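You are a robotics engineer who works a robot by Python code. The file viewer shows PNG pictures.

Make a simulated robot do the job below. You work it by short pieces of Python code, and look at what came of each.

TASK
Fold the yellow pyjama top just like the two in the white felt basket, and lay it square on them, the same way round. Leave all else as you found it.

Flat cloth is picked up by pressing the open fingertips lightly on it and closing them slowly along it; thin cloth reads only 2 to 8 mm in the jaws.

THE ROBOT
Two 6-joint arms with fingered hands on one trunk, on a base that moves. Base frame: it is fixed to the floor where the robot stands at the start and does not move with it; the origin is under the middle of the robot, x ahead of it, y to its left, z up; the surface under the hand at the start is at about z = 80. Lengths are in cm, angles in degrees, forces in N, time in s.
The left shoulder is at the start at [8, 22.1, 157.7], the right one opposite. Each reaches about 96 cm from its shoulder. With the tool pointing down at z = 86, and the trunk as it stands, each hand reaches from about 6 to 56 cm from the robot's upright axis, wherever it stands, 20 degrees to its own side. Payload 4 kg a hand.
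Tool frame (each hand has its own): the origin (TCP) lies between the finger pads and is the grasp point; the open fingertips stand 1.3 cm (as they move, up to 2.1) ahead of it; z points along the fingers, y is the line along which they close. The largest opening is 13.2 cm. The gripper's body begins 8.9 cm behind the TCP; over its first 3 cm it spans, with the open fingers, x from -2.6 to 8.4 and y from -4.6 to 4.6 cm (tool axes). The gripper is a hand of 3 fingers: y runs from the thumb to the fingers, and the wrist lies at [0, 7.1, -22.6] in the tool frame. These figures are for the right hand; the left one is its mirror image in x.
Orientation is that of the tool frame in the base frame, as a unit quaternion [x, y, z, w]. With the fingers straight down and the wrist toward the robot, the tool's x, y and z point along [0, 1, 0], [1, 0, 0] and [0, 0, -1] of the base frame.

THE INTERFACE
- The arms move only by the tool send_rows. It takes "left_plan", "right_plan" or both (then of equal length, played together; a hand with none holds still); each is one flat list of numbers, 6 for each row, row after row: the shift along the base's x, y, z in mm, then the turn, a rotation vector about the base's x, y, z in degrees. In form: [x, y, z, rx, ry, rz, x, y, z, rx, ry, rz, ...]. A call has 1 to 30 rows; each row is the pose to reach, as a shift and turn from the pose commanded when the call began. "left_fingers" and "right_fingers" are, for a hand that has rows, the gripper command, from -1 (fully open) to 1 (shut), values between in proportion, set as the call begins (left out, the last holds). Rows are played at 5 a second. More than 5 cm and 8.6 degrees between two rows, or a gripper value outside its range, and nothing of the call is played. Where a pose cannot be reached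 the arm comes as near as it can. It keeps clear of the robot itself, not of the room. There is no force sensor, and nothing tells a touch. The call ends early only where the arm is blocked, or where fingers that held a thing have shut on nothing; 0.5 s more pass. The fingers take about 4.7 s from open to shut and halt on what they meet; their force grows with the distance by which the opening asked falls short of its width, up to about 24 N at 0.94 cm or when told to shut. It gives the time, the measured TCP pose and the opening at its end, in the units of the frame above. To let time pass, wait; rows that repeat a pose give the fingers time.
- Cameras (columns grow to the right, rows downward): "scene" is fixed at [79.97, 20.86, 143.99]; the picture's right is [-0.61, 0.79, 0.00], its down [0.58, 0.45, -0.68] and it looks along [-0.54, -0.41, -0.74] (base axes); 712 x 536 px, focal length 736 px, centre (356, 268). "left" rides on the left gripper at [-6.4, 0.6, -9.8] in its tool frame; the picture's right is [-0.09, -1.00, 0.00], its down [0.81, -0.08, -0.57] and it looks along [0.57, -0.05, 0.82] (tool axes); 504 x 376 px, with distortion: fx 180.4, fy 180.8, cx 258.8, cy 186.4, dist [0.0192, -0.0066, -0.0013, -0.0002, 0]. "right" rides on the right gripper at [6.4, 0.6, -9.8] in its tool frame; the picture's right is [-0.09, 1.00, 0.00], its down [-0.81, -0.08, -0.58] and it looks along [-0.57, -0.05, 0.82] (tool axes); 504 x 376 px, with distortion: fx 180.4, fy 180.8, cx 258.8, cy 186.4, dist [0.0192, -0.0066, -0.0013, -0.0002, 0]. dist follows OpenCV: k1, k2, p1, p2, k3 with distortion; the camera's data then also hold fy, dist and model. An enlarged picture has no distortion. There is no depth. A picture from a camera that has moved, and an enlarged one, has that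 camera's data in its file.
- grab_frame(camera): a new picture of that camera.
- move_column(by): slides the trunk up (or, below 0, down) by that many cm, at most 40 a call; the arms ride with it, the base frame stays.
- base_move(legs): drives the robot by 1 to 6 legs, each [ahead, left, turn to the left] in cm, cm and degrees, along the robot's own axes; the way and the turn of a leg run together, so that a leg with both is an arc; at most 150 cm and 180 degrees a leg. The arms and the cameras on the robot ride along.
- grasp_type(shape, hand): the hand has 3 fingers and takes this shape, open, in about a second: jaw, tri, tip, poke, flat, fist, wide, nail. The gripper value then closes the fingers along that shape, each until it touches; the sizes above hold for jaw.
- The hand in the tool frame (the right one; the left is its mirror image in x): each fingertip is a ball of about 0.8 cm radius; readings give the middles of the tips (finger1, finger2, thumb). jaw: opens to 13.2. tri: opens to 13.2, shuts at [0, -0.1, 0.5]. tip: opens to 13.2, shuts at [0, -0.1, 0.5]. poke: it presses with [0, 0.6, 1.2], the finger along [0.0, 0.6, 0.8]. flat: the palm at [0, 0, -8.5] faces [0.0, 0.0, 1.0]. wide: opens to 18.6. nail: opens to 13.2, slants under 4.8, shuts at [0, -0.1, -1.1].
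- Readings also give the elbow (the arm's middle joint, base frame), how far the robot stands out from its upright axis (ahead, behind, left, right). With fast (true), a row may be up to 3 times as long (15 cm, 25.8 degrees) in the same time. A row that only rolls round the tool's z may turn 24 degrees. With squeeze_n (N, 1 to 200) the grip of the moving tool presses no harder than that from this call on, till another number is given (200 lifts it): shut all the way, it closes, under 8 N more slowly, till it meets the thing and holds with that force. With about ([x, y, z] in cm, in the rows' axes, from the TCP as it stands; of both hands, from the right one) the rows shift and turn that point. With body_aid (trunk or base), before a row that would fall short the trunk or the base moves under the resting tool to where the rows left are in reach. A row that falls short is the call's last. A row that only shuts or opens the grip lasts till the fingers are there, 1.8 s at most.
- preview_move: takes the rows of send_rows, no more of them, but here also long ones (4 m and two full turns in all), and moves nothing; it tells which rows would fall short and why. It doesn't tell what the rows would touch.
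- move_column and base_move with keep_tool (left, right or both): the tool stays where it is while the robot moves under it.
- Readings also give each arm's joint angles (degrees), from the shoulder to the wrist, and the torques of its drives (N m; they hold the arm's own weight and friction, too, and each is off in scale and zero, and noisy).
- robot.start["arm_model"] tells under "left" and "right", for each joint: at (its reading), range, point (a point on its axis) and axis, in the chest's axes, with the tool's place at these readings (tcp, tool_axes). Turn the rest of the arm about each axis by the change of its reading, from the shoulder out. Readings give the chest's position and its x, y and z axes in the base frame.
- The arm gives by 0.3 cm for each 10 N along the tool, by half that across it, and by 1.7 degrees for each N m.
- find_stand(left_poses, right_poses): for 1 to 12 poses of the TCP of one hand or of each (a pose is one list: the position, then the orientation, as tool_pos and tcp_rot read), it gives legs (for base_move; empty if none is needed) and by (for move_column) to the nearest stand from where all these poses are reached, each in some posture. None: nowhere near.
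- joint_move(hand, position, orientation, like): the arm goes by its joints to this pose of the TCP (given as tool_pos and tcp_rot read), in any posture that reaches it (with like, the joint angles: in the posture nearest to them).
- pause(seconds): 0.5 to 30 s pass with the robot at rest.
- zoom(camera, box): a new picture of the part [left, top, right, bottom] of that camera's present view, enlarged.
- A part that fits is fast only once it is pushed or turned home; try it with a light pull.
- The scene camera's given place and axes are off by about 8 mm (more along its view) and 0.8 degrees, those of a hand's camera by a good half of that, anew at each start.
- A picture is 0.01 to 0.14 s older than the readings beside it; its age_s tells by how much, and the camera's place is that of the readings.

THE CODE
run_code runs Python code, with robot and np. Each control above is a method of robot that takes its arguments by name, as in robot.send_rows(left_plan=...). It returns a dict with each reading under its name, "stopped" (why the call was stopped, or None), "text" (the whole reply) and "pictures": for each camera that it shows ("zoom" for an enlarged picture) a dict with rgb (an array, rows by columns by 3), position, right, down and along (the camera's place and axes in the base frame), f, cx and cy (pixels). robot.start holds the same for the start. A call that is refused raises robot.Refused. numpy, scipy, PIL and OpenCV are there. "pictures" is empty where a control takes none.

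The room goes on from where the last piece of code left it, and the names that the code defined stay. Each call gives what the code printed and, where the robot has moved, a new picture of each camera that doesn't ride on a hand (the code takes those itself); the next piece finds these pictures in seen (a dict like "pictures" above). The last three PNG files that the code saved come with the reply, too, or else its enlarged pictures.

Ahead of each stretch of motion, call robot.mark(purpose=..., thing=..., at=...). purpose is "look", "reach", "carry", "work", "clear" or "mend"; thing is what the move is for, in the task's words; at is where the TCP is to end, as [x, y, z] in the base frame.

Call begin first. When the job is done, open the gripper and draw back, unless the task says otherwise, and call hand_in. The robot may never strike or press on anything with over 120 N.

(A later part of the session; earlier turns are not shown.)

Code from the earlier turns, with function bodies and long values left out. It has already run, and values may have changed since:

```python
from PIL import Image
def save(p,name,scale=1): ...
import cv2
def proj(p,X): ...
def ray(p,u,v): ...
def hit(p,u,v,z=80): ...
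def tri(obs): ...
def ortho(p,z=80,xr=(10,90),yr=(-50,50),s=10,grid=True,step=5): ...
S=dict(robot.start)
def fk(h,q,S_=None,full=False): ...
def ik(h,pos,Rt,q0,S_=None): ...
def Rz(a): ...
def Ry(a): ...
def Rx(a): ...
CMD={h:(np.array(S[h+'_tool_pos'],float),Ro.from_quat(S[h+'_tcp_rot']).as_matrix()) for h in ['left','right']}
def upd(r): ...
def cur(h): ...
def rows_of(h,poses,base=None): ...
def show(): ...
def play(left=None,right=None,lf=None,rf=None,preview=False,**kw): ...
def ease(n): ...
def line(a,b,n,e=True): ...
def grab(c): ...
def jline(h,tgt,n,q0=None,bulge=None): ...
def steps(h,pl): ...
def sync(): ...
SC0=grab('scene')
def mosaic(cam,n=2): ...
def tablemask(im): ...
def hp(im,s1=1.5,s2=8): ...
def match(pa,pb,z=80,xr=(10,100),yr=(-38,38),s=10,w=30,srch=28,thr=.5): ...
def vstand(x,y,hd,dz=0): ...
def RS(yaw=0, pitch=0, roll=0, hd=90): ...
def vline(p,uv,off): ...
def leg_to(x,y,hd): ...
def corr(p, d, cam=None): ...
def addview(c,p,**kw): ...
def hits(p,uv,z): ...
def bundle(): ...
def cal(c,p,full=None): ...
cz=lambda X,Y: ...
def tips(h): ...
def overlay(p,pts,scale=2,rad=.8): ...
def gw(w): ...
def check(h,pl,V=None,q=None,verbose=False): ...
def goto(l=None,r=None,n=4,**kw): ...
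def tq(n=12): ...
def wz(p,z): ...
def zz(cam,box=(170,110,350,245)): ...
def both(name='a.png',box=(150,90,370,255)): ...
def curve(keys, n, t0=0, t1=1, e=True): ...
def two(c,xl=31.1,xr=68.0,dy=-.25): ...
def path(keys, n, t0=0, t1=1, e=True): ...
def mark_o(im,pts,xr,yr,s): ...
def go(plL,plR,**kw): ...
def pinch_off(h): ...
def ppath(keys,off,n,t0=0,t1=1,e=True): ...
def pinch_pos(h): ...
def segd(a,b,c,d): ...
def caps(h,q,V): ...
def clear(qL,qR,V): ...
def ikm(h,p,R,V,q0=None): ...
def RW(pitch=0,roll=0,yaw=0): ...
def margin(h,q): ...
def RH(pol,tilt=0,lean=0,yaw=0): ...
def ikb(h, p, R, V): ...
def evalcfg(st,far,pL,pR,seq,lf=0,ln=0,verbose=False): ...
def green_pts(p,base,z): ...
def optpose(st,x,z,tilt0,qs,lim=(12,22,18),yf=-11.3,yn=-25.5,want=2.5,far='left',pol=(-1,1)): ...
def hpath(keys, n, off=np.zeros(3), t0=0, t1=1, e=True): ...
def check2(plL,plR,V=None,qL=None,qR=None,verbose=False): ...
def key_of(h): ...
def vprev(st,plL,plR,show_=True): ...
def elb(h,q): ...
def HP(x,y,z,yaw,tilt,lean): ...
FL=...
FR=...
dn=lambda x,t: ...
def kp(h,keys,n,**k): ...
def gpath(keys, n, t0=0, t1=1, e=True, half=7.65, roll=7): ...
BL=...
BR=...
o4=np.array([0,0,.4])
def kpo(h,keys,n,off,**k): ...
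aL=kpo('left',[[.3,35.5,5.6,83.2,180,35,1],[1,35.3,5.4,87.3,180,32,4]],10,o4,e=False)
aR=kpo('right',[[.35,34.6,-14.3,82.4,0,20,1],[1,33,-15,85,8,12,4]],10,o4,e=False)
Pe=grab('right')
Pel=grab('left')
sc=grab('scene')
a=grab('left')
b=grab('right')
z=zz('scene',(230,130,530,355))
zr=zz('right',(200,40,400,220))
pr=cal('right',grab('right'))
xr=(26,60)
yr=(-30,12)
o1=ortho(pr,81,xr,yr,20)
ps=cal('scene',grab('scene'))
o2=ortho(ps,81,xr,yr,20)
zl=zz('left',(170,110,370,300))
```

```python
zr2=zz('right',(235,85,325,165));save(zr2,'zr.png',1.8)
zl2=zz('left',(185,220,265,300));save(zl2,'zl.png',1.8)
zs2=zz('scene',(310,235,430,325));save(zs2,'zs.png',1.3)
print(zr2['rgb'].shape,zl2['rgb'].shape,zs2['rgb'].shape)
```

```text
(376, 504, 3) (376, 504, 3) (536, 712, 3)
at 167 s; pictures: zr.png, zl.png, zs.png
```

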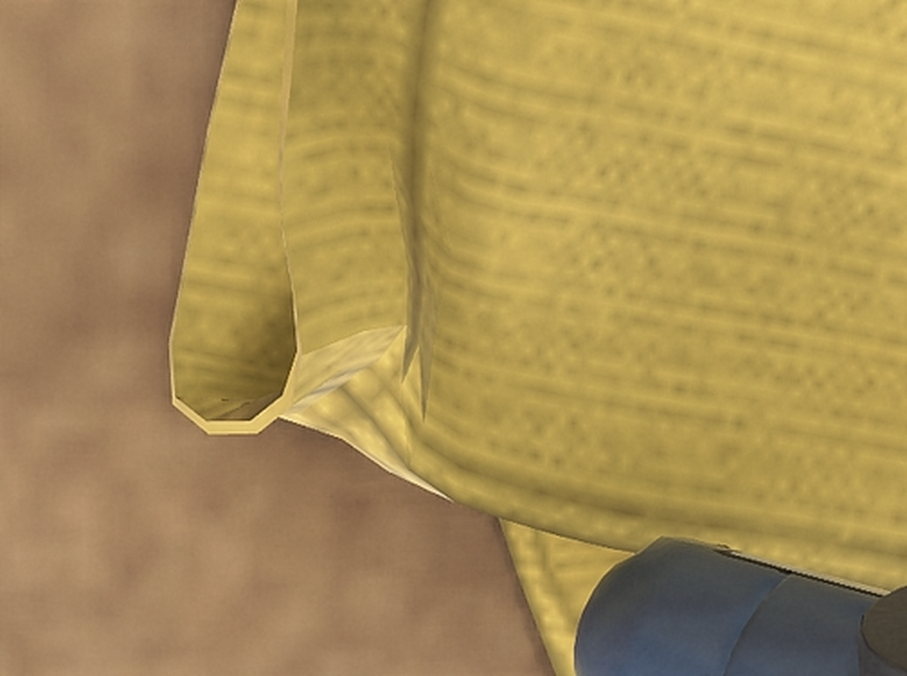

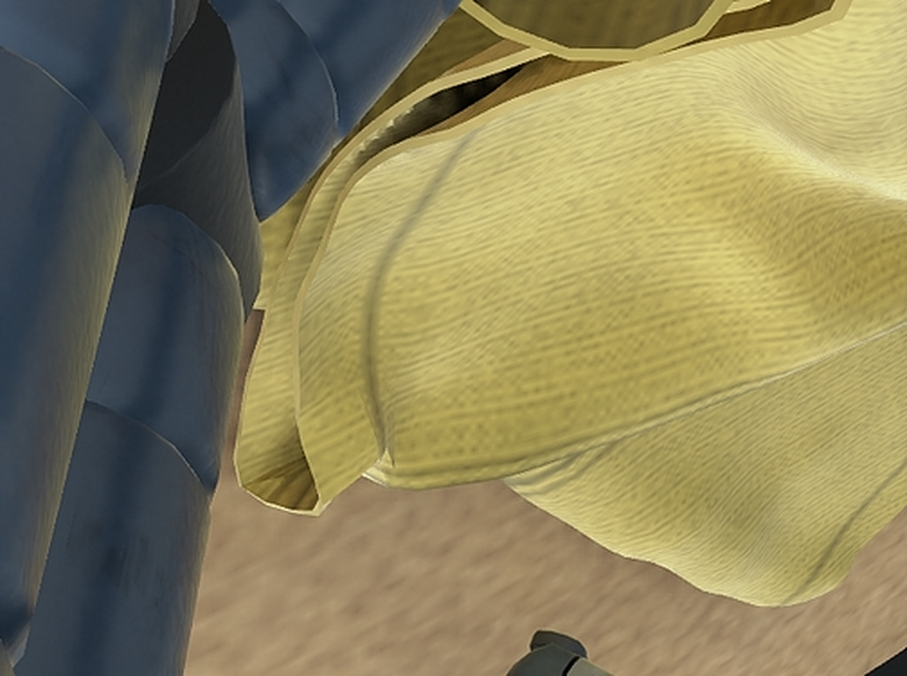

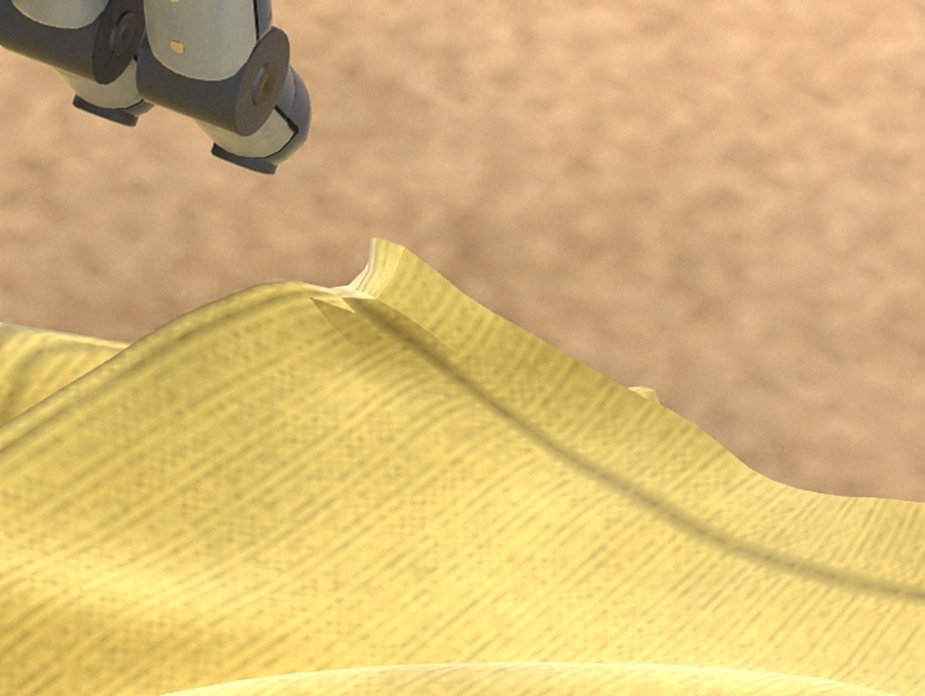

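```python
fr=grab('right');fl=grab('left')
cr=cal('right',zr2,fr);cl=cal('left',zl2,fl);cs=cal('scene',zs2,SC0)
def T3(r=None,l=None,s=None):
    o=[]
    if r:o.append((cr,r[0]/1.8,r[1]/1.8))
    if l:o.append((cl,l[0]/1.8,l[1]/1.8))
    if s:o.append((cs,s[0]/1.3,s[1]/1.3))
    X,e=tri(o);return X.round(2),e
print('top corner',T3((287,400),(317,513),(374,238)))
print('top corner2',T3((298,352),(318,495),(405,246)))
print('bottom corner',T3((175,402),(242,485)))
print('stitch at seam',T3((420,410),(390,462),(330,302)))
print('collar tip',tri([(cal('right',zr,fr),247/1.8,95/1.8),(cs,640/1.3,386/1.3)]))
print('collar tip',tri([(cal('right',zr,fr),247/1.8,95/1.8),(cl,258/1.8,307/1.8)]))
print(tips('right'))
```

```text
top corner (array([ 33.35, -12.78,  81.84]), [0.05, 0.07, 0.06])
top corner2 (array([ 33.36, -12.26,  81.96]), [0.04, 0.03, 0.02])
bottom corner (array([ 32.5 , -13.01,  80.76]), [0.02, 0.02])
stitch at seam (array([ 34.64, -12.8 ,  81.59]), [0.11, 0.06, 0.15])
collar tip (array([32.37, -8.54, 80.49]), [0.02, 0.02])
collar tip (array([32.62, -8.56, 81.06]), [0.32, 0.32])
[array([ 35.47, -13.41,  85.53]), array([ 35.85, -15.77,  85.4 ]), array([ 30.51, -15.34,  84.34])]
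at 167 s; pictures: none, as the robot has not moved
```

```python
def Fpose(F,w,yaw,tilt,lean):
    R=HP(0,0,0,yaw,tilt,lean)[1]
    return (np.array(F,float)-R@np.array([0,w/2+.8,.5]),R)
qL=np.array(S['left_joint angles'])
for yaw,tilt,lean in [(8,12,4),(19,6,8),(19,8,10),(15,6,6),(19,4,12)]:
    for w in(3.65,0):
        P=Fpose((36.1,-10.9,81.8),w,yaw,tilt,lean)
        q,e=ik('right',*P,S['right_joint angles'])
        print(yaw,tilt,lean,w,P[0].round(1),q.round(),round(e,2),clear(qL,q,S),[ (P[0]+P[1]@np.array(t)).round(2) for t in ([1.2,w/2+.8,.5],[-1.2,w/2+.8,.5],[0,-w/2-.8,.45])])
print(clear(qL,np.array(S['right_joint angles']),S))
for kk in [(35.2,5.4,87.7,180,32,4),(35.2,5.4,87.7,180,40,4),(35.2,5.4,87.7,180,32,-6),(35.2,5.4,87.7,180,25,-6)]:
    q,e=ik('left',*HP(*kk),qL);P=Fpose((36.1,-10.9,81.8),0,19,6,8);q2,_=ik('right',*P,S['right_joint angles'])
    print(kk,q.round(),round(e,2),clear(q,q2,S))
```

```text
8 12 4 3.65 [ 33.5 -11.3  81.7] [-64.  24.   0.  41.  23. -45. 126.] 0.0 (np.float64(1.095547001174845), 'fore', 'wr') [array([35.92, -9.71, 81.85]), array([ 36.28, -12.09,  81.75]), array([ 31.01, -11.63,  80.72])]
8 12 4 0 [ 35.2 -11.   82.1] [-62.  20.   0.  48.  22. -48. 126.] 0.0 (np.float64(2.3908062109590755), 'fore', 'wr') [array([35.92, -9.71, 81.85]), array([ 36.28, -12.09,  81.75]), array([ 34.54, -11.13,  81.5 ])]
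19 6 8 3.65 [ 33.6 -11.8  81.9] [-63.  19.   0.  50.  29. -48. 110.] 0.0 (np.float64(2.933642136114994), 'fore', 'wr') [array([35.69, -9.78, 81.92]), array([ 36.51, -12.02,  81.68]), array([ 31.18, -12.6 ,  81.09])]
19 6 8 0 [ 35.3 -11.2  82.2] [-61.  16.   0.  54.  29. -50. 110.] 0.0 (np.float64(4.354722746430788), 'fore', 'wr') [array([35.69, -9.78, 81.92]), array([ 36.51, -12.02,  81.68]), array([ 34.6 , -11.42,  81.62])]
19 8 10 3.65 [ 33.6 -11.8  81.8] [-64.  19.   0.  49.  26. -47. 113.] 0.0 (np.float64(2.211117783392069), 'fore', 'wr') [array([35.69, -9.78, 81.94]), array([ 36.51, -12.02,  81.66]), array([ 31.22, -12.59,  80.86])]
19 8 10 0 [ 35.3 -11.2  82.1] [-63.  17.   0.  54.  25. -50. 112.] 0.0 (np.float64(3.5312259898561784), 'fore', 'wr') [array([35.69, -9.78, 81.94]), array([ 36.51, -12.02,  81.66]), array([ 34.61, -11.42,  81.55])]
15 6 6 3.65 [ 33.5 -11.6  82. ] [-62.  19.   0.  49.  30. -47. 114.] 0.0 (np.float64(3.0506527030840314), 'fore', 'wr') [array([35.78, -9.75, 81.89]), array([ 36.42, -12.05,  81.71]), array([ 31.07, -12.26,  81.18])]
15 6 6 0 [ 35.3 -11.2  82.2] [-61.  16.   0.  54.  30. -49. 113.] 0.0 (np.float64(4.520825753267015), 'fore', 'wr') [array([35.78, -9.75, 81.89]), array([ 36.42, -12.05,  81.71]), array([ 34.56, -11.32,  81.64])]
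19 4 12 3.65 [ 33.6 -11.8  81.9] [-64.  16.   0.  54.  27. -45. 111.] 0.0 (np.float64(3.712801061177302), 'fore', 'wr') [array([35.69, -9.79, 82.01]), array([ 36.51, -12.01,  81.59]), array([ 31.17, -12.58,  81.15])]
19 4 12 0 [ 35.3 -11.3  82.2] [-62.  13.   0.  58.  28. -47. 109.] 0.0 (np.float64(5.106937741204138), 'fore', 'wr') [array([35.69, -9.79, 82.01]), array([ 36.51, -12.01,  81.59]), array([ 34.59, -11.42,  81.64])]
(np.float64(-1.7176237516692883), 'fore', 'wr')
(35.2, 5.4, 87.7, 180, 32, 4) [  28.    9.    0.   59.   66. -101.   60.] 0.0 (np.float64(4.346854059899012), 'fore', 'wr')
(35.2, 5.4, 87.7, 180, 40, 4) [  30.   14.    0.   47.   70. -104.   54.] 0.0 (np.float64(5.579442321786811), 'hand', 'cam')
(35.2, 5.4, 87.7, 180, 32, -6) [  26.   17.    0.   49.   62. -104.   63.] 0.0 (np.float64(5.526444842208793), 'fore', 'wr')
(35.2, 5.4, 87.7, 180, 25, -6) [  23.   13.    0.   58.   58. -102.   68.] 0.0 (np.float64(4.256176588402159), 'fore', 'wr')
at 167 s; pictures: none, as the robot has not moved
```

```python
F=np.array([36.15,-10.9,81.8])
P1=Fpose(F,3.65,19,6,7)
robot.mark(purpose='mend',thing='near hem corner of the yellow pyjama top',at=[float(v) for v in P1[0]])
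pl=kp('right',[[.55,P1[0][0],P1[0][1]-.3,P1[0][2]+2.2,17,7,6.5],[1,*P1[0],19,6,7]],6)
go(None,pl)
z1=zz('right',(170,100,350,235));save(z1,'zr.png',1.8)
print(tips('right'))
```

```text
every row is in reach
right fingertips at the last pose, as now bent (base frame): [[35.8, -9.8, 81.9], [36.6, -12.0, 81.7], [31.2, -12.6, 81.2]]
left [35.21  5.38 87.74] cmd [35.09  5.37 87.64] roterr 0.3 w 0.0 q [28.2, 8.8, 0.0, 60.1, 65.7, -101.3, 59.7] tq [-0.04, 11.44, 0.04, 5.04, 0.82, -0.43, 0.04]
right [ 33.77 -11.79  81.92] cmd [ 33.64 -11.81  81.93] roterr 0.2 w 3.65 q [-62.8, 18.6, 0.0, 50.3, 29.8, -48.7, 110.9] tq [0.47, 14.49, 0.05, 5.81, 0.36, 0.33, -0.03]
t 169.0 stopped None base [54.16, -43.01, 85.2] chest [54.22, -42.76, 155.46]
[array([35.88, -9.76, 81.91]), array([ 36.69, -11.99,  81.69]), array([ 31.3, -12.6,  81.1])]
at 169 s; pictures: scene, zr.png
```

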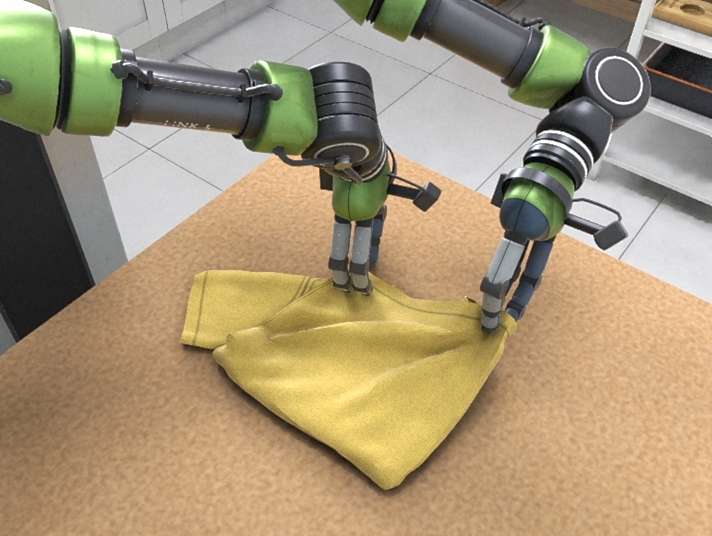

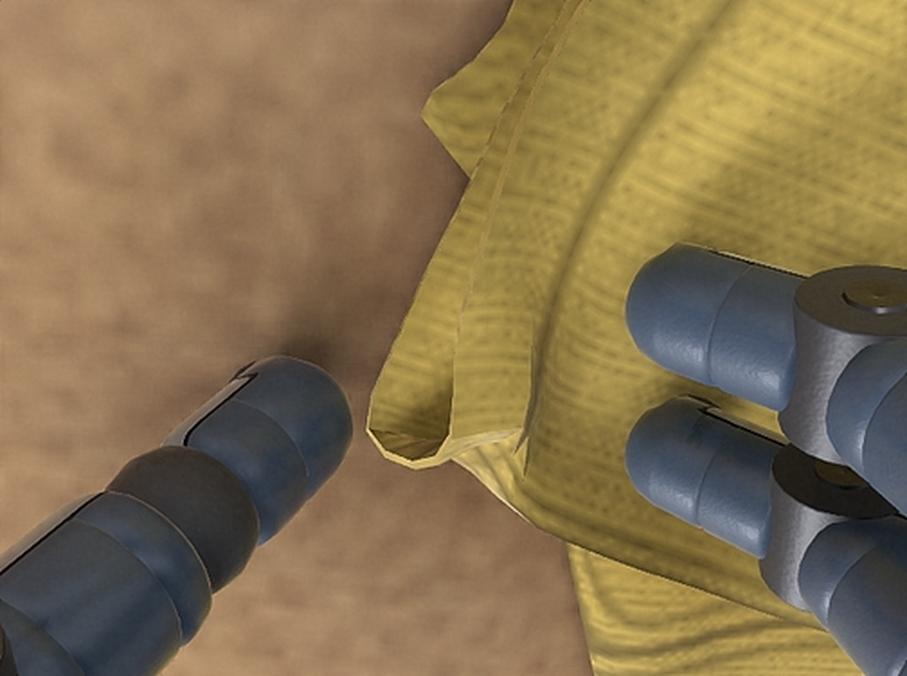

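```python
F2=np.array([36.15,-10.8,81.7])
P2=Fpose(F2,1.3,19,6,7)
go(None,line(CMD['right'],P2,4,e=False),rf=gw(1.3),squeeze_n=12)
z1=zz('right',(170,100,350,235));save(z1,'zr.png',1.8)
print(tips('right'))
```

```text
every row is in reach
right fingertips at the last pose, as now bent (base frame): [[36.9, -9.3, 82.0], [37.7, -11.5, 81.8], [32.3, -12.1, 81.2]]
left [35.21  5.39 87.73] cmd [35.09  5.37 87.64] roterr 0.3 w 0.0 q [28.2, 8.8, 0.0, 60.1, 65.7, -101.3, 59.7] tq [0.14, 11.62, 0.04, 4.94, 0.81, -0.46, 0.03]
right [ 34.87 -11.32  81.92] cmd [ 34.74 -11.33  81.99] roterr 0.2 w 1.18 q [-61.6, 17.2, 0.0, 52.4, 29.9, -49.8, 110.0] tq [-0.09, 13.99, -0.02, 6.1, 0.33, 0.24, 0.03]
t 170.4 stopped None base [54.16, -43.01, 85.2] chest [54.23, -42.75, 155.46]
[array([35.24, -9.94, 81.87]), array([ 35.97, -12.2 ,  81.68]), array([ 34.2, -11.5,  81.8])]
at 171 s; pictures: scene, zr.png
```

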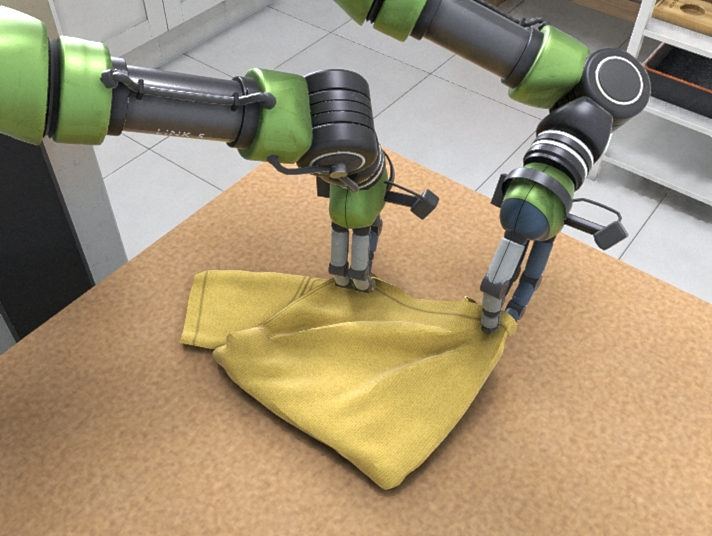

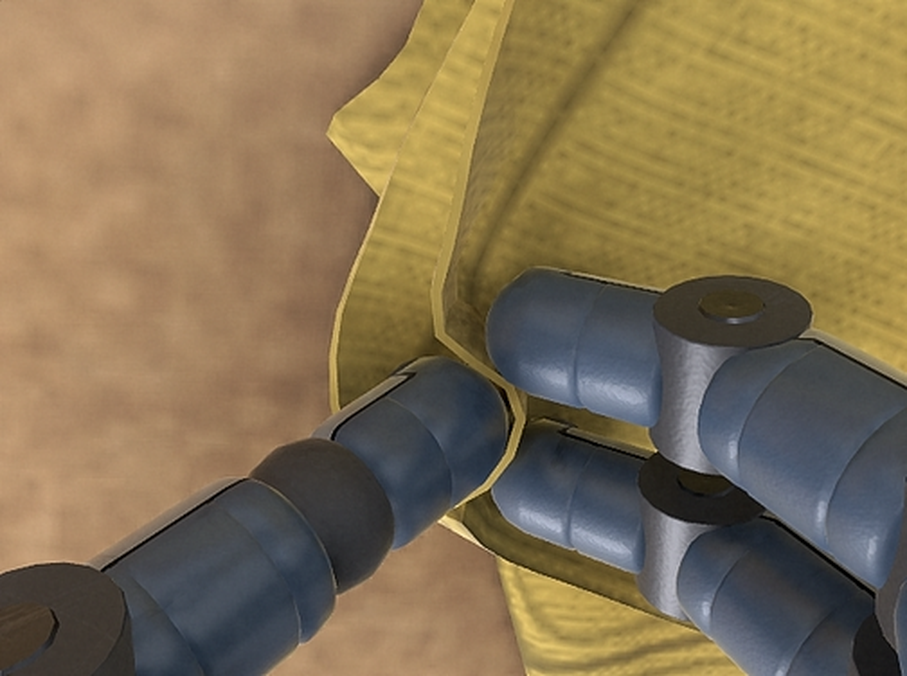

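```python
zs2=zz('scene',(310,235,430,325));save(zs2,'zs.png',1.3)
zl2=zz('left',(175,220,275,310));save(zl2,'zl.png',1.8)
zr2=zz('right',(225,135,315,215));save(zr2,'zr.png',1.8)
r=robot.grab_frame(camera='right');print(r['text'][:1500])
print(S['right_fingertips'],S['right_gripper_width'])
```

```text
taken
[[1.17, 0.79, 0.26], [-1.21, 0.71, 0.25], [0.05, -0.7, 0.03]] 1.18
at 171 s; pictures: zs.png, zl.png, zr.png
```

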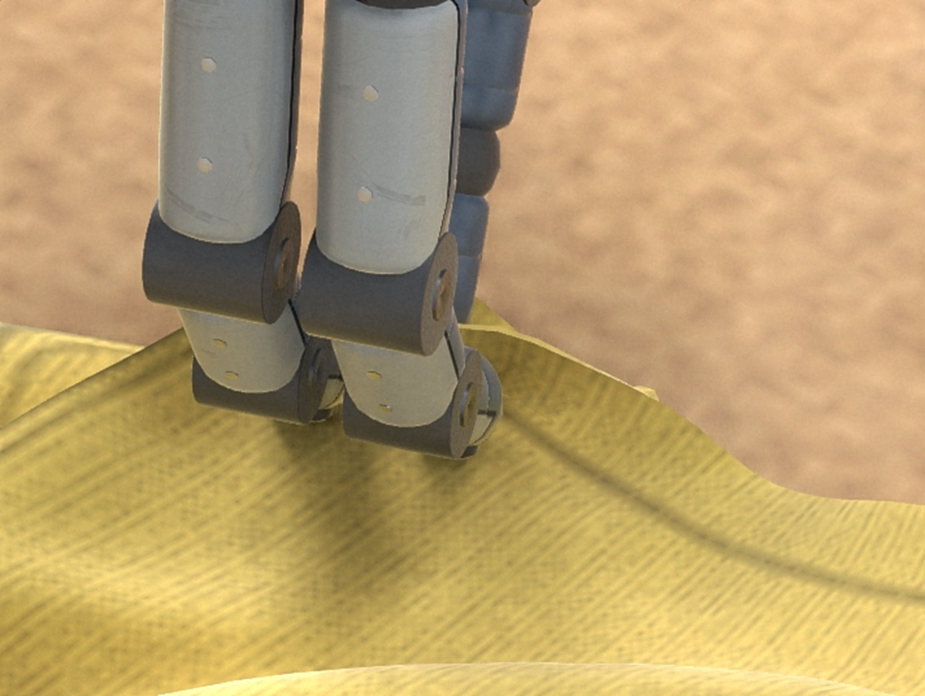

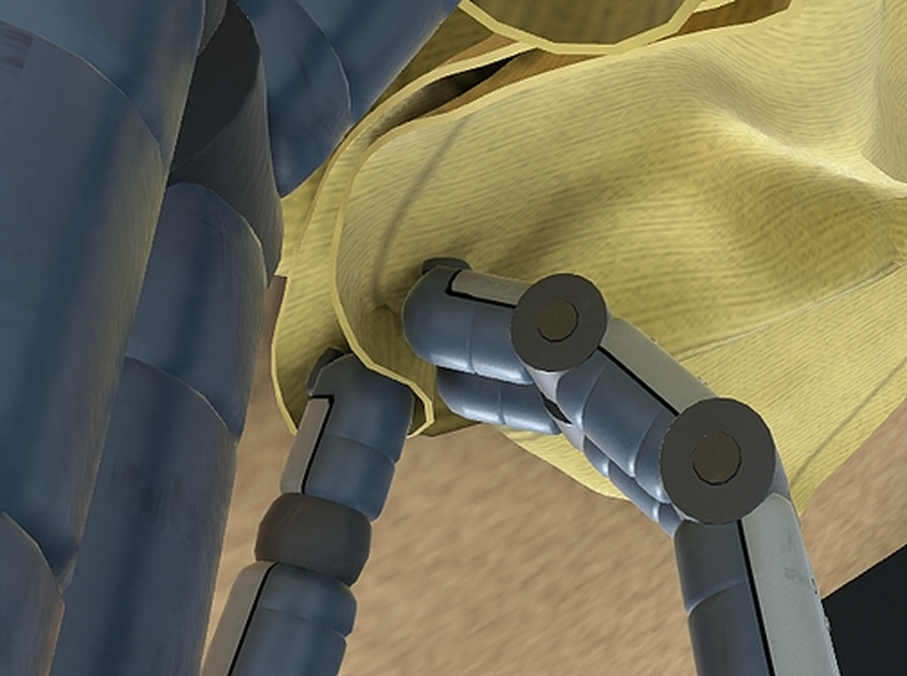

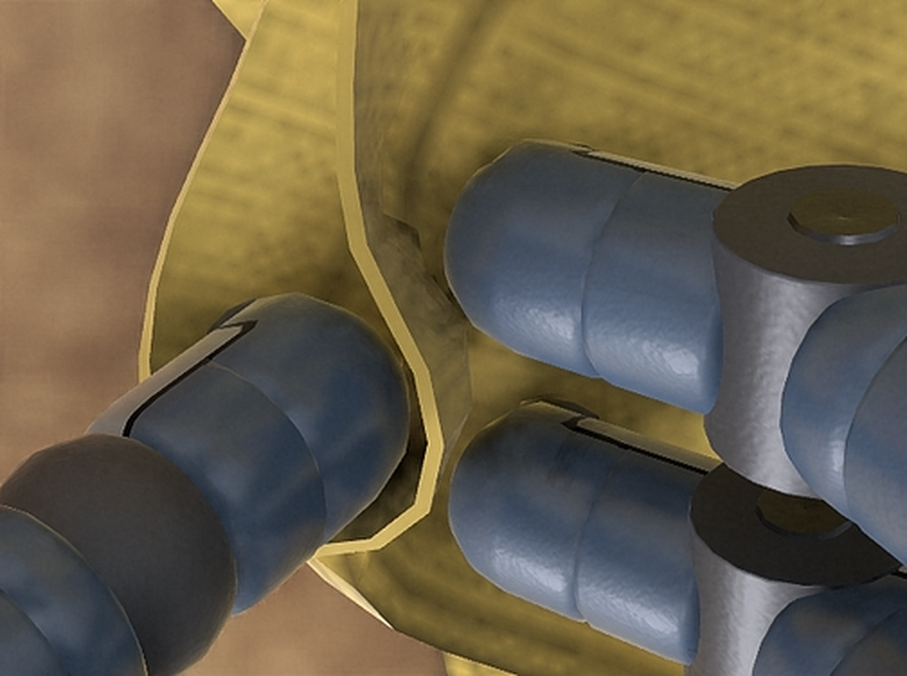

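```python
p,R=CMD['right']
P3=(p+np.array([.25,.08,-.15]),R)
go(None,line(CMD['right'],P3,2,e=False)+[P3],rf=1,squeeze_n=15)
print(S['right_fingertips'])
robot.mark(purpose='mend',thing='hem of the yellow pyjama top',at=[36.5,-12,86.5])
pl=kp('right',[[1,36.2,-12,86.3,15,5,8]],4)
go(None,pl)
z1=zz('right',(170,100,350,235));save(z1,'zr.png',1.8)
zl2=zz('left',(160,190,300,320));save(zl2,'zl.png',1.8)
```

```text
every row is in reach
right fingertips at the last pose, as now bent (base frame): [[35.7, -9.7, 81.6], [36.4, -12.0, 81.5], [34.1, -11.5, 81.4]]
left [35.21  5.39 87.73] cmd [35.09  5.37 87.64] roterr 0.3 w 0.0 q [28.2, 8.8, 0.0, 60.1, 65.7, -101.3, 59.7] tq [0.08, 11.55, 0.17, 5.12, 0.81, -0.5, 0.03]
right [ 35.05 -11.24  81.86] cmd [ 34.99 -11.25  81.84] roterr 0.2 w 0.51 q [-61.4, 17.0, 0.0, 52.5, 30.0, -49.9, 109.8] tq [0.5, 13.04, -0.27, 6.41, 0.37, 0.25, -0.1]
t 171.8 stopped None base [54.16, -43.01, 85.2] chest [54.23, -42.75, 155.46]
[[1.23, 0.35, 0.26], [-1.22, 0.6, 0.38], [0.01, -0.65, 0.07]]
every row is in reach
right fingertips at the last pose, as now bent (base frame): [[36.4, -10.7, 86.2], [37.2, -12.9, 85.9], [35.7, -12.1, 86.1]]
left [35.21  5.39 87.73] cmd [35.09  5.37 87.64] roterr 0.3 w 0.0 q [28.2, 8.9, 0.0, 60.0, 65.7, -101.3, 59.7] tq [0.13, 11.75, 0.19, 5.08, 0.8, -0.46, 0.04]
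right [ 36.28 -11.99  86.33] cmd [ 36.2 -12.   86.3] roterr 0.3 w 0.48 q [-61.9, 9.4, 0.0, 70.8, 24.7, -55.4, 119.7] tq [-0.62, 11.1, 0.38, 7.0, 0.25, 0.26, 0.04]
t 173.1 stopped None base [54.16, -43.01, 85.2] chest [54.26, -42.77, 155.46]
at 173 s; pictures: scene, zr.png, zl.png
```

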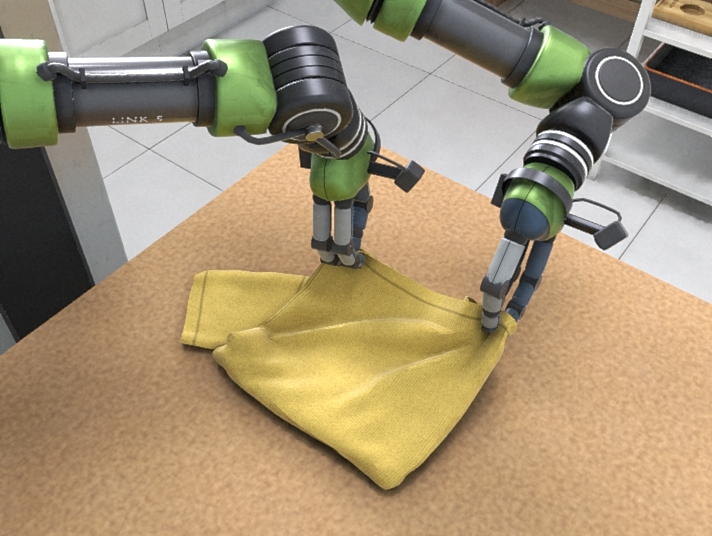

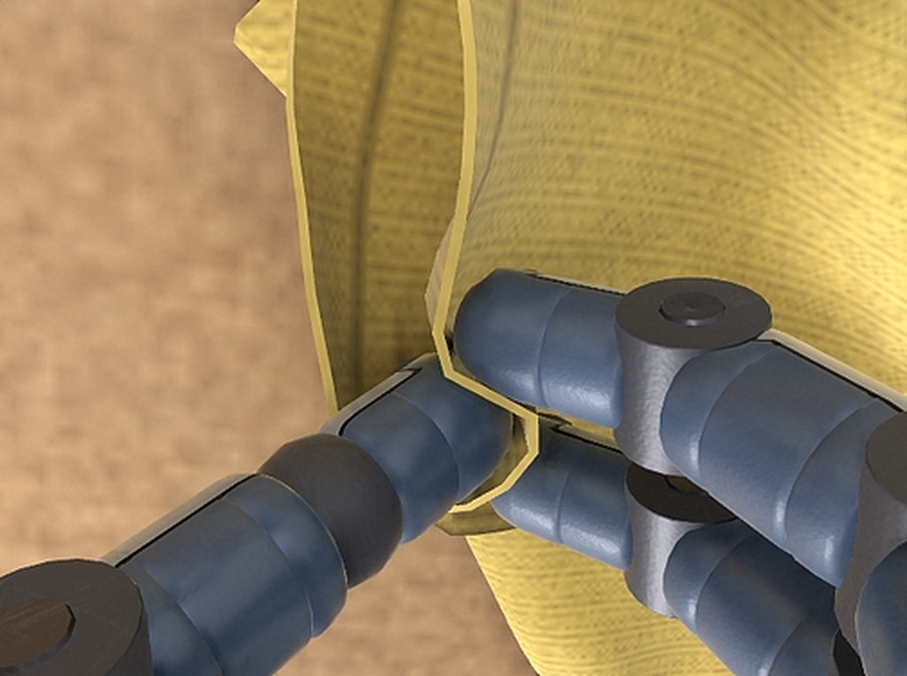

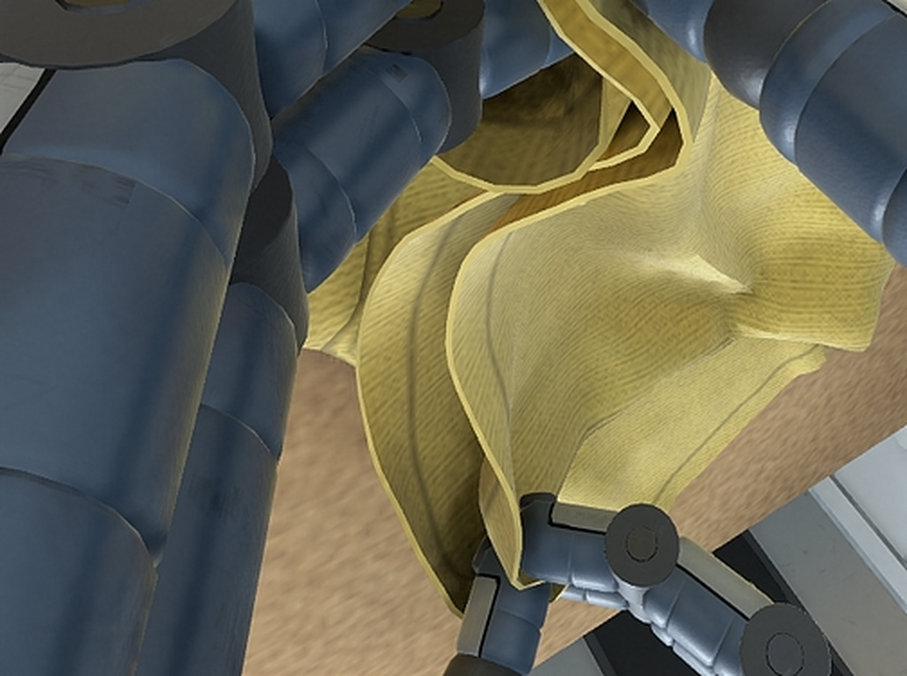

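```python
print(key_of('left'),key_of('right'))
KL=[[.2,41,5.2,94,180,20,14],[.42,53,5.1,98,180,5,18],[.68,65,5,94.5,180,-6,18],[.88,72.3,5,87.5,180,-12,16],[1,74.3,5,83.3,180,-15,15]]
KR=[[.2,40.5,-14.3,94.5,8,0,12],[.42,53,-15.3,99.3,2,-6,16],[.68,66,-15.7,95.5,0,-14,12],[.88,73.8,-15.9,87.8,0,-22,4],[1,76,-16,83,0,-26,2]]
plL=kp('left',KL,22);plR=kp('right',KR,22)
check2(plL,plR);print(steps('left',plL),steps('right',plR))
play(left=plL,right=plR,preview=True);
```

```text
[np.float64(35.08854863698433), np.float64(5.3720974105023505), np.float64(87.63839291744677), np.float64(180.0), np.float64(31.999999999999993), np.float64(3.999999999999993)] [np.float64(36.2), np.float64(-12.0), np.float64(86.3), np.float64(14.999999999999998), np.float64(5.000000000000002), np.float64(7.999999999999998)]
left max err 0.00 qmin [ -46.   -9.    0.   28.   11. -100.   62.] qmax [ 27.  33.   0. 106.  66. -34. 126.] max dq 8.6
right max err 0.00 qmin [ -63.  -33.    0.   74.   19. -108.   49.] qmax [ 32.   8.   0. 124.  57. -56. 130.] max dq 11.5
clear (np.float64(3.120526783645122), 'fore', 'wr') [3.4 3.1 3.2 3.6 3.6 3.6 4.3 5.3 6.2 6.5 6.5 6.4 6.3 6.2 6.1 5.9 5.7 5.7 5.7 5.7 5.7 5.8]
(np.float64(3.3625068007778802), np.float64(4.056810072725844)) (np.float64(3.657562012647308), np.float64(3.1236792922412238))
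right hand would fall short: row 17, 18, 19, 20, 21, 22 (row 17: the arm would meet the robot's body; short by 2.4 cm and 3.0 degrees; another posture of the arm reaches the last pose; with body_aid the robot looks for a place from which the rows are in reach)
left fingertips at the last pose, as now bent (base frame): [[73.9, 6.3, 83.2], [73.6, 4.0, 82.6], [75.1, 5.1, 82.7]]
right fingertips at the last pose, as now bent (base frame): [[76.3, -14.8, 82.6], [76.4, -17.2, 82.3], [75.5, -16.0, 83.2]]
at 173 s; pictures: scene
```

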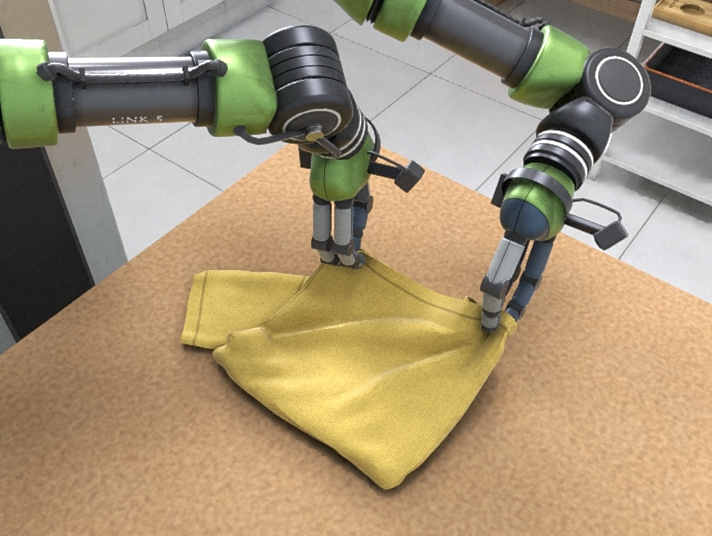

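```python
def pv(plL,plR):
    a={}
    if plL is not None:a['left_plan']=rows_of('left',plL)
    if plR is not None:a['right_plan']=rows_of('right',plR)
    try:t=robot.preview_move(**a)['text']
    except robot.Refused as e:t='REFUSED '+str(e)
    return ' | '.join(l.split('; the last')[0].split('; no clear')[0].split('; another')[0].split('; with body')[0] for l in t.split('\n') if 'fingertips' not in l)
for (t3,l3,t4,l4,t5,l5,yw) in [(-8,10,-10,2,-10,0,0),(-6,8,-8,0,-8,-3,10),(-4,10,-3,2,-3,0,10),(-10,8,-14,-2,-15,-5,10)]:
    KR=[[.2,40.5,-14.3,94.5,10,0,12],[.42,53,-15.3,99.3,yw/2+3,-4,15],[.68,66,-15.5,95.5,yw,t3,l3],[.88,73.8,-15.5,87.8,yw,t4,l4],[1,76,-15.6,83,yw,t5,l5]]
    plR=kp('right',KR,22)
    ext=plR+line(plR[-1],(plR[-1][0]+np.array([4,0,1]),plR[-1][1]),3)
    print((t3,l3,t4,l4,t5,l5,yw),pv(None,ext));check2(plL,plR)
```

```text
(-8, 10, -10, 2, -10, 0, 0) every row is in reach
left max err 0.00 qmin [ -46.   -9.    0.   28.   11. -100.   62.] qmax [ 27.  33.   0. 106.  66. -34. 126.] max dq 8.6
right max err 0.00 qmin [-62. -32.   0.  74.  20. -97.  60.] qmax [ 20.   8.   0. 124.  49. -56. 128.] max dq 9.8
clear (np.float64(3.188131199012311), 'fore', 'wr') [3.4 3.2 3.3 3.7 3.6 3.6 4.2 5.1 5.9 6.1 6.  5.8 5.5 5.3 5.  4.7 4.5 4.3 4.2 4.2 4.3 4.3]
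(-6, 8, -8, 0, -8, -3, 10) every row is in reach
left max err 0.00 qmin [ -46.   -9.    0.   28.   11. -100.   62.] qmax [ 27.  33.   0. 106.  66. -34. 126.] max dq 8.6
right max err 0.00 qmin [ -62.  -29.    0.   75.   21. -101.   57.] qmax [ 16.   8.   0. 123.  46. -56. 128.] max dq 8.8
clear (np.float64(3.183520416687035), 'fore', 'wr') [3.4 3.2 3.3 3.7 3.6 3.6 4.2 5.1 5.9 5.9 5.6 5.3 4.9 4.5 4.2 4.  3.9 3.8 3.7 3.7 3.7 3.7]
(-4, 10, -3, 2, -3, 0, 10) every row is in reach
left max err 0.00 qmin [ -46.   -9.    0.   28.   11. -100.   62.] qmax [ 27.  33.   0. 106.  66. -34. 126.] max dq 8.6
right max err 0.00 qmin [-62. -30.   0.  75.  21. -96.  58.] qmax [ 12.   8.   0. 124.  43. -56. 128.] max dq 8.3
clear (np.float64(3.183520416687035), 'fore', 'wr') [3.4 3.2 3.3 3.7 3.6 3.6 4.2 5.1 5.9 5.9 5.7 5.4 5.1 4.8 4.5 4.3 4.1 4.  4.  3.8 3.6 3.5]
(-10, 8, -14, -2, -15, -5, 10) every row is in reach
left max err 0.00 qmin [ -46.   -9.    0.   28.   11. -100.   62.] qmax [ 27.  33.   0. 106.  66. -34. 126.] max dq 8.6
right max err 0.00 qmin [ -62.  -29.    0.   75.   21. -107.   54.] qmax [ 20.   8.   0. 123.  50. -56. 128.] max dq 10.0
clear (np.float64(3.183520416687035), 'fore', 'wr') [3.4 3.2 3.3 3.7 3.6 3.6 4.2 5.  5.9 5.9 5.7 5.4 5.1 4.7 4.4 4.1 3.8 3.6 3.5 3.5 3.5 3.5]
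at 173 s; pictures: scene
```

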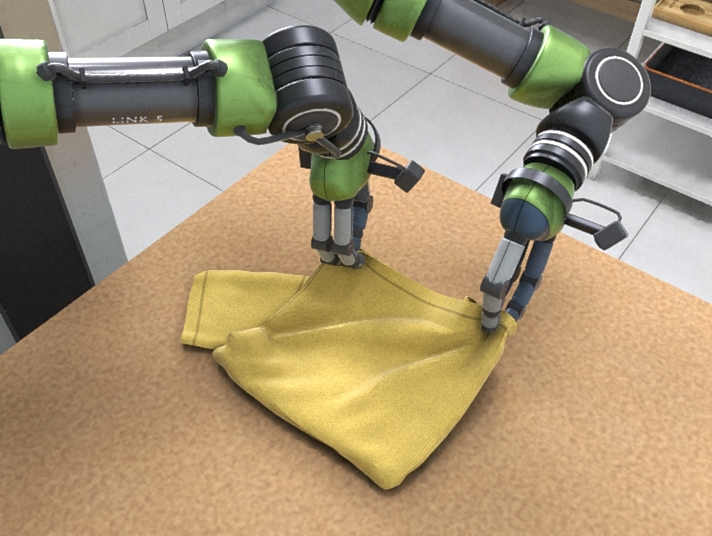

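```python
KL=[[.2,41,5.2,94,180,20,14],[.44,53,5.1,98,180,5,18],[.72,65,5,94.5,180,-6,18],[1,73,5,86.5,180,-13,16]]
KR=[[.2,40.5,-14.3,94.5,10,0,12],[.44,53,-15.3,99.3,5,-4,15],[.72,66,-15.5,95.5,3,-8,10],[1,74.6,-15.6,86.5,3,-11,1]]
plL=kp('left',KL,22);plR=kp('right',KR,22)
robot.mark(purpose='mend',thing='hem half of the yellow pyjama top (open it again)',at=[74.6,-15.6,86.5])
go(plL,plR)
a=grab('left');b=grab('right')
Image.fromarray(cv2.resize(np.hstack([a['rgb'],b['rgb']]),None,fx=1.6,fy=1.6,interpolation=cv2.INTER_CUBIC)).save('h.png')
ps=cal('scene',grab('scene'))
Image.fromarray(ortho(ps,81,(26,82),(-34,14),16)).save('o.png')
```

```text
every row is in reach
left fingertips at the last pose, as now bent (base frame): [[72.6, 6.3, 86.4], [72.3, 4.0, 85.7], [73.8, 5.1, 85.9]]
right fingertips at the last pose, as now bent (base frame): [[75.0, -14.3, 86.2], [75.3, -16.7, 86.0], [74.1, -15.6, 86.5]]
left [73.12  4.99 86.58] cmd [73.   5.  86.5] roterr 0.4 w 0.0 q [-44.9, 21.9, 0.0, 52.8, 11.2, -45.8, 126.8] tq [0.58, 17.06, 0.14, 6.47, -0.12, 0.41, -0.1]
right [ 74.7  -15.51  86.46] cmd [ 74.6 -15.6  86.5] roterr 0.2 w 0.45 q [17.4, -20.2, 0.0, 96.7, 46.1, -99.0, 62.2] tq [0.08, 0.97, 0.16, 5.84, 0.66, -0.31, 0.04]
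t 179.1 stopped None base [54.16, -43.01, 85.2] chest [54.55, -42.84, 155.46]
at 179 s; pictures: scene, h.png, o.png
```

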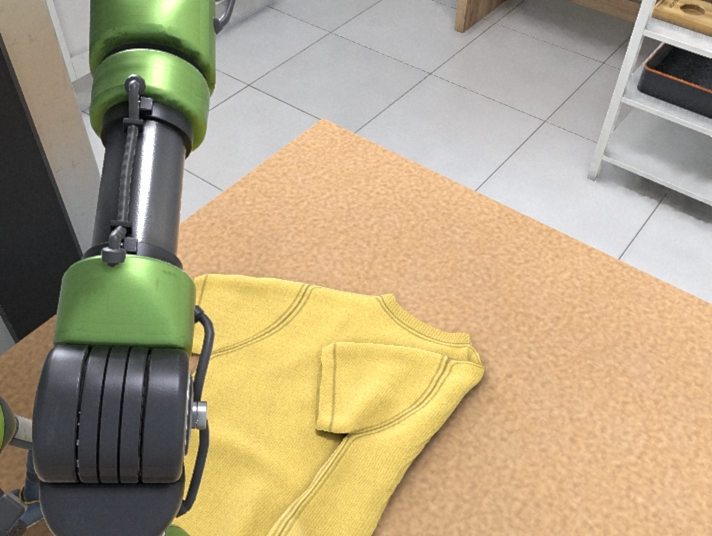

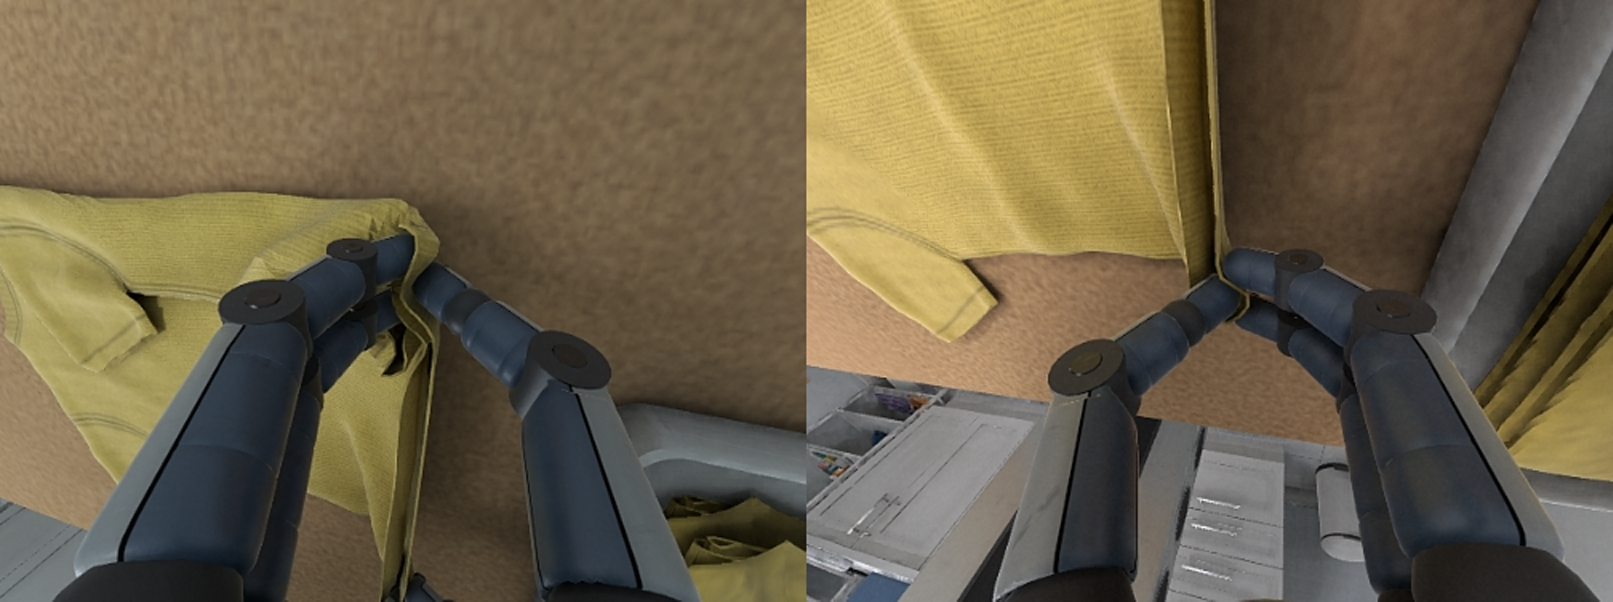

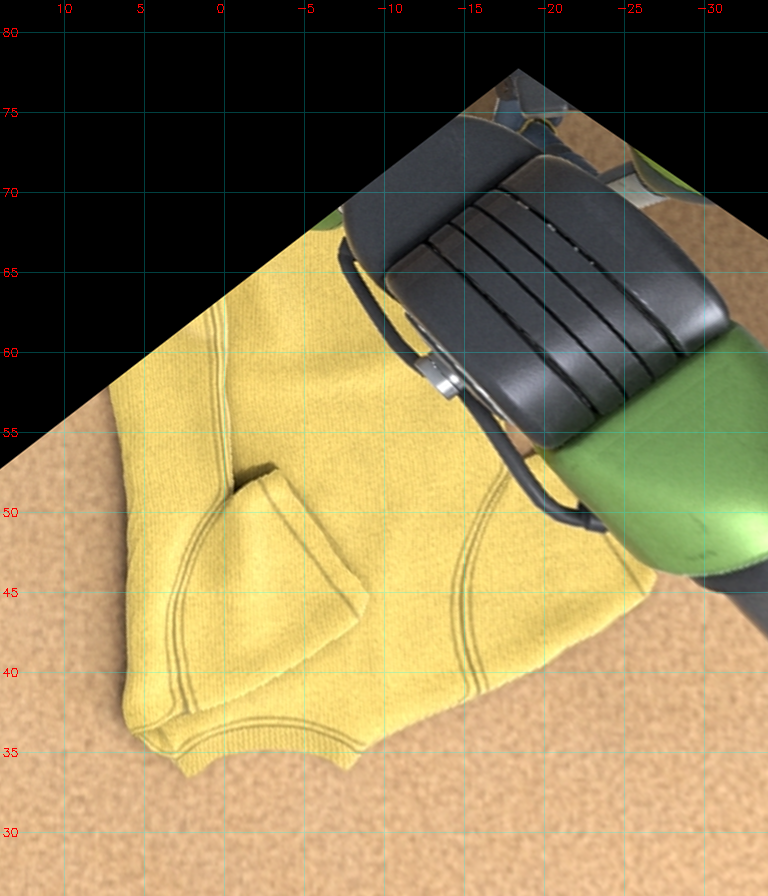

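```python
zl=zz('left',(110,100,310,260));save(zl,'zl.png',2)
pl_=cal('left',grab('left'));pr_=cal('right',grab('right'))
Image.fromarray(np.hstack([ortho(pl_,81,(30,82),(-30,14),15),ortho(pr_,81,(30,82),(-30,14),15)])).save('o.png')
```

```text
at 179 s; pictures: zl.png, o.png
```

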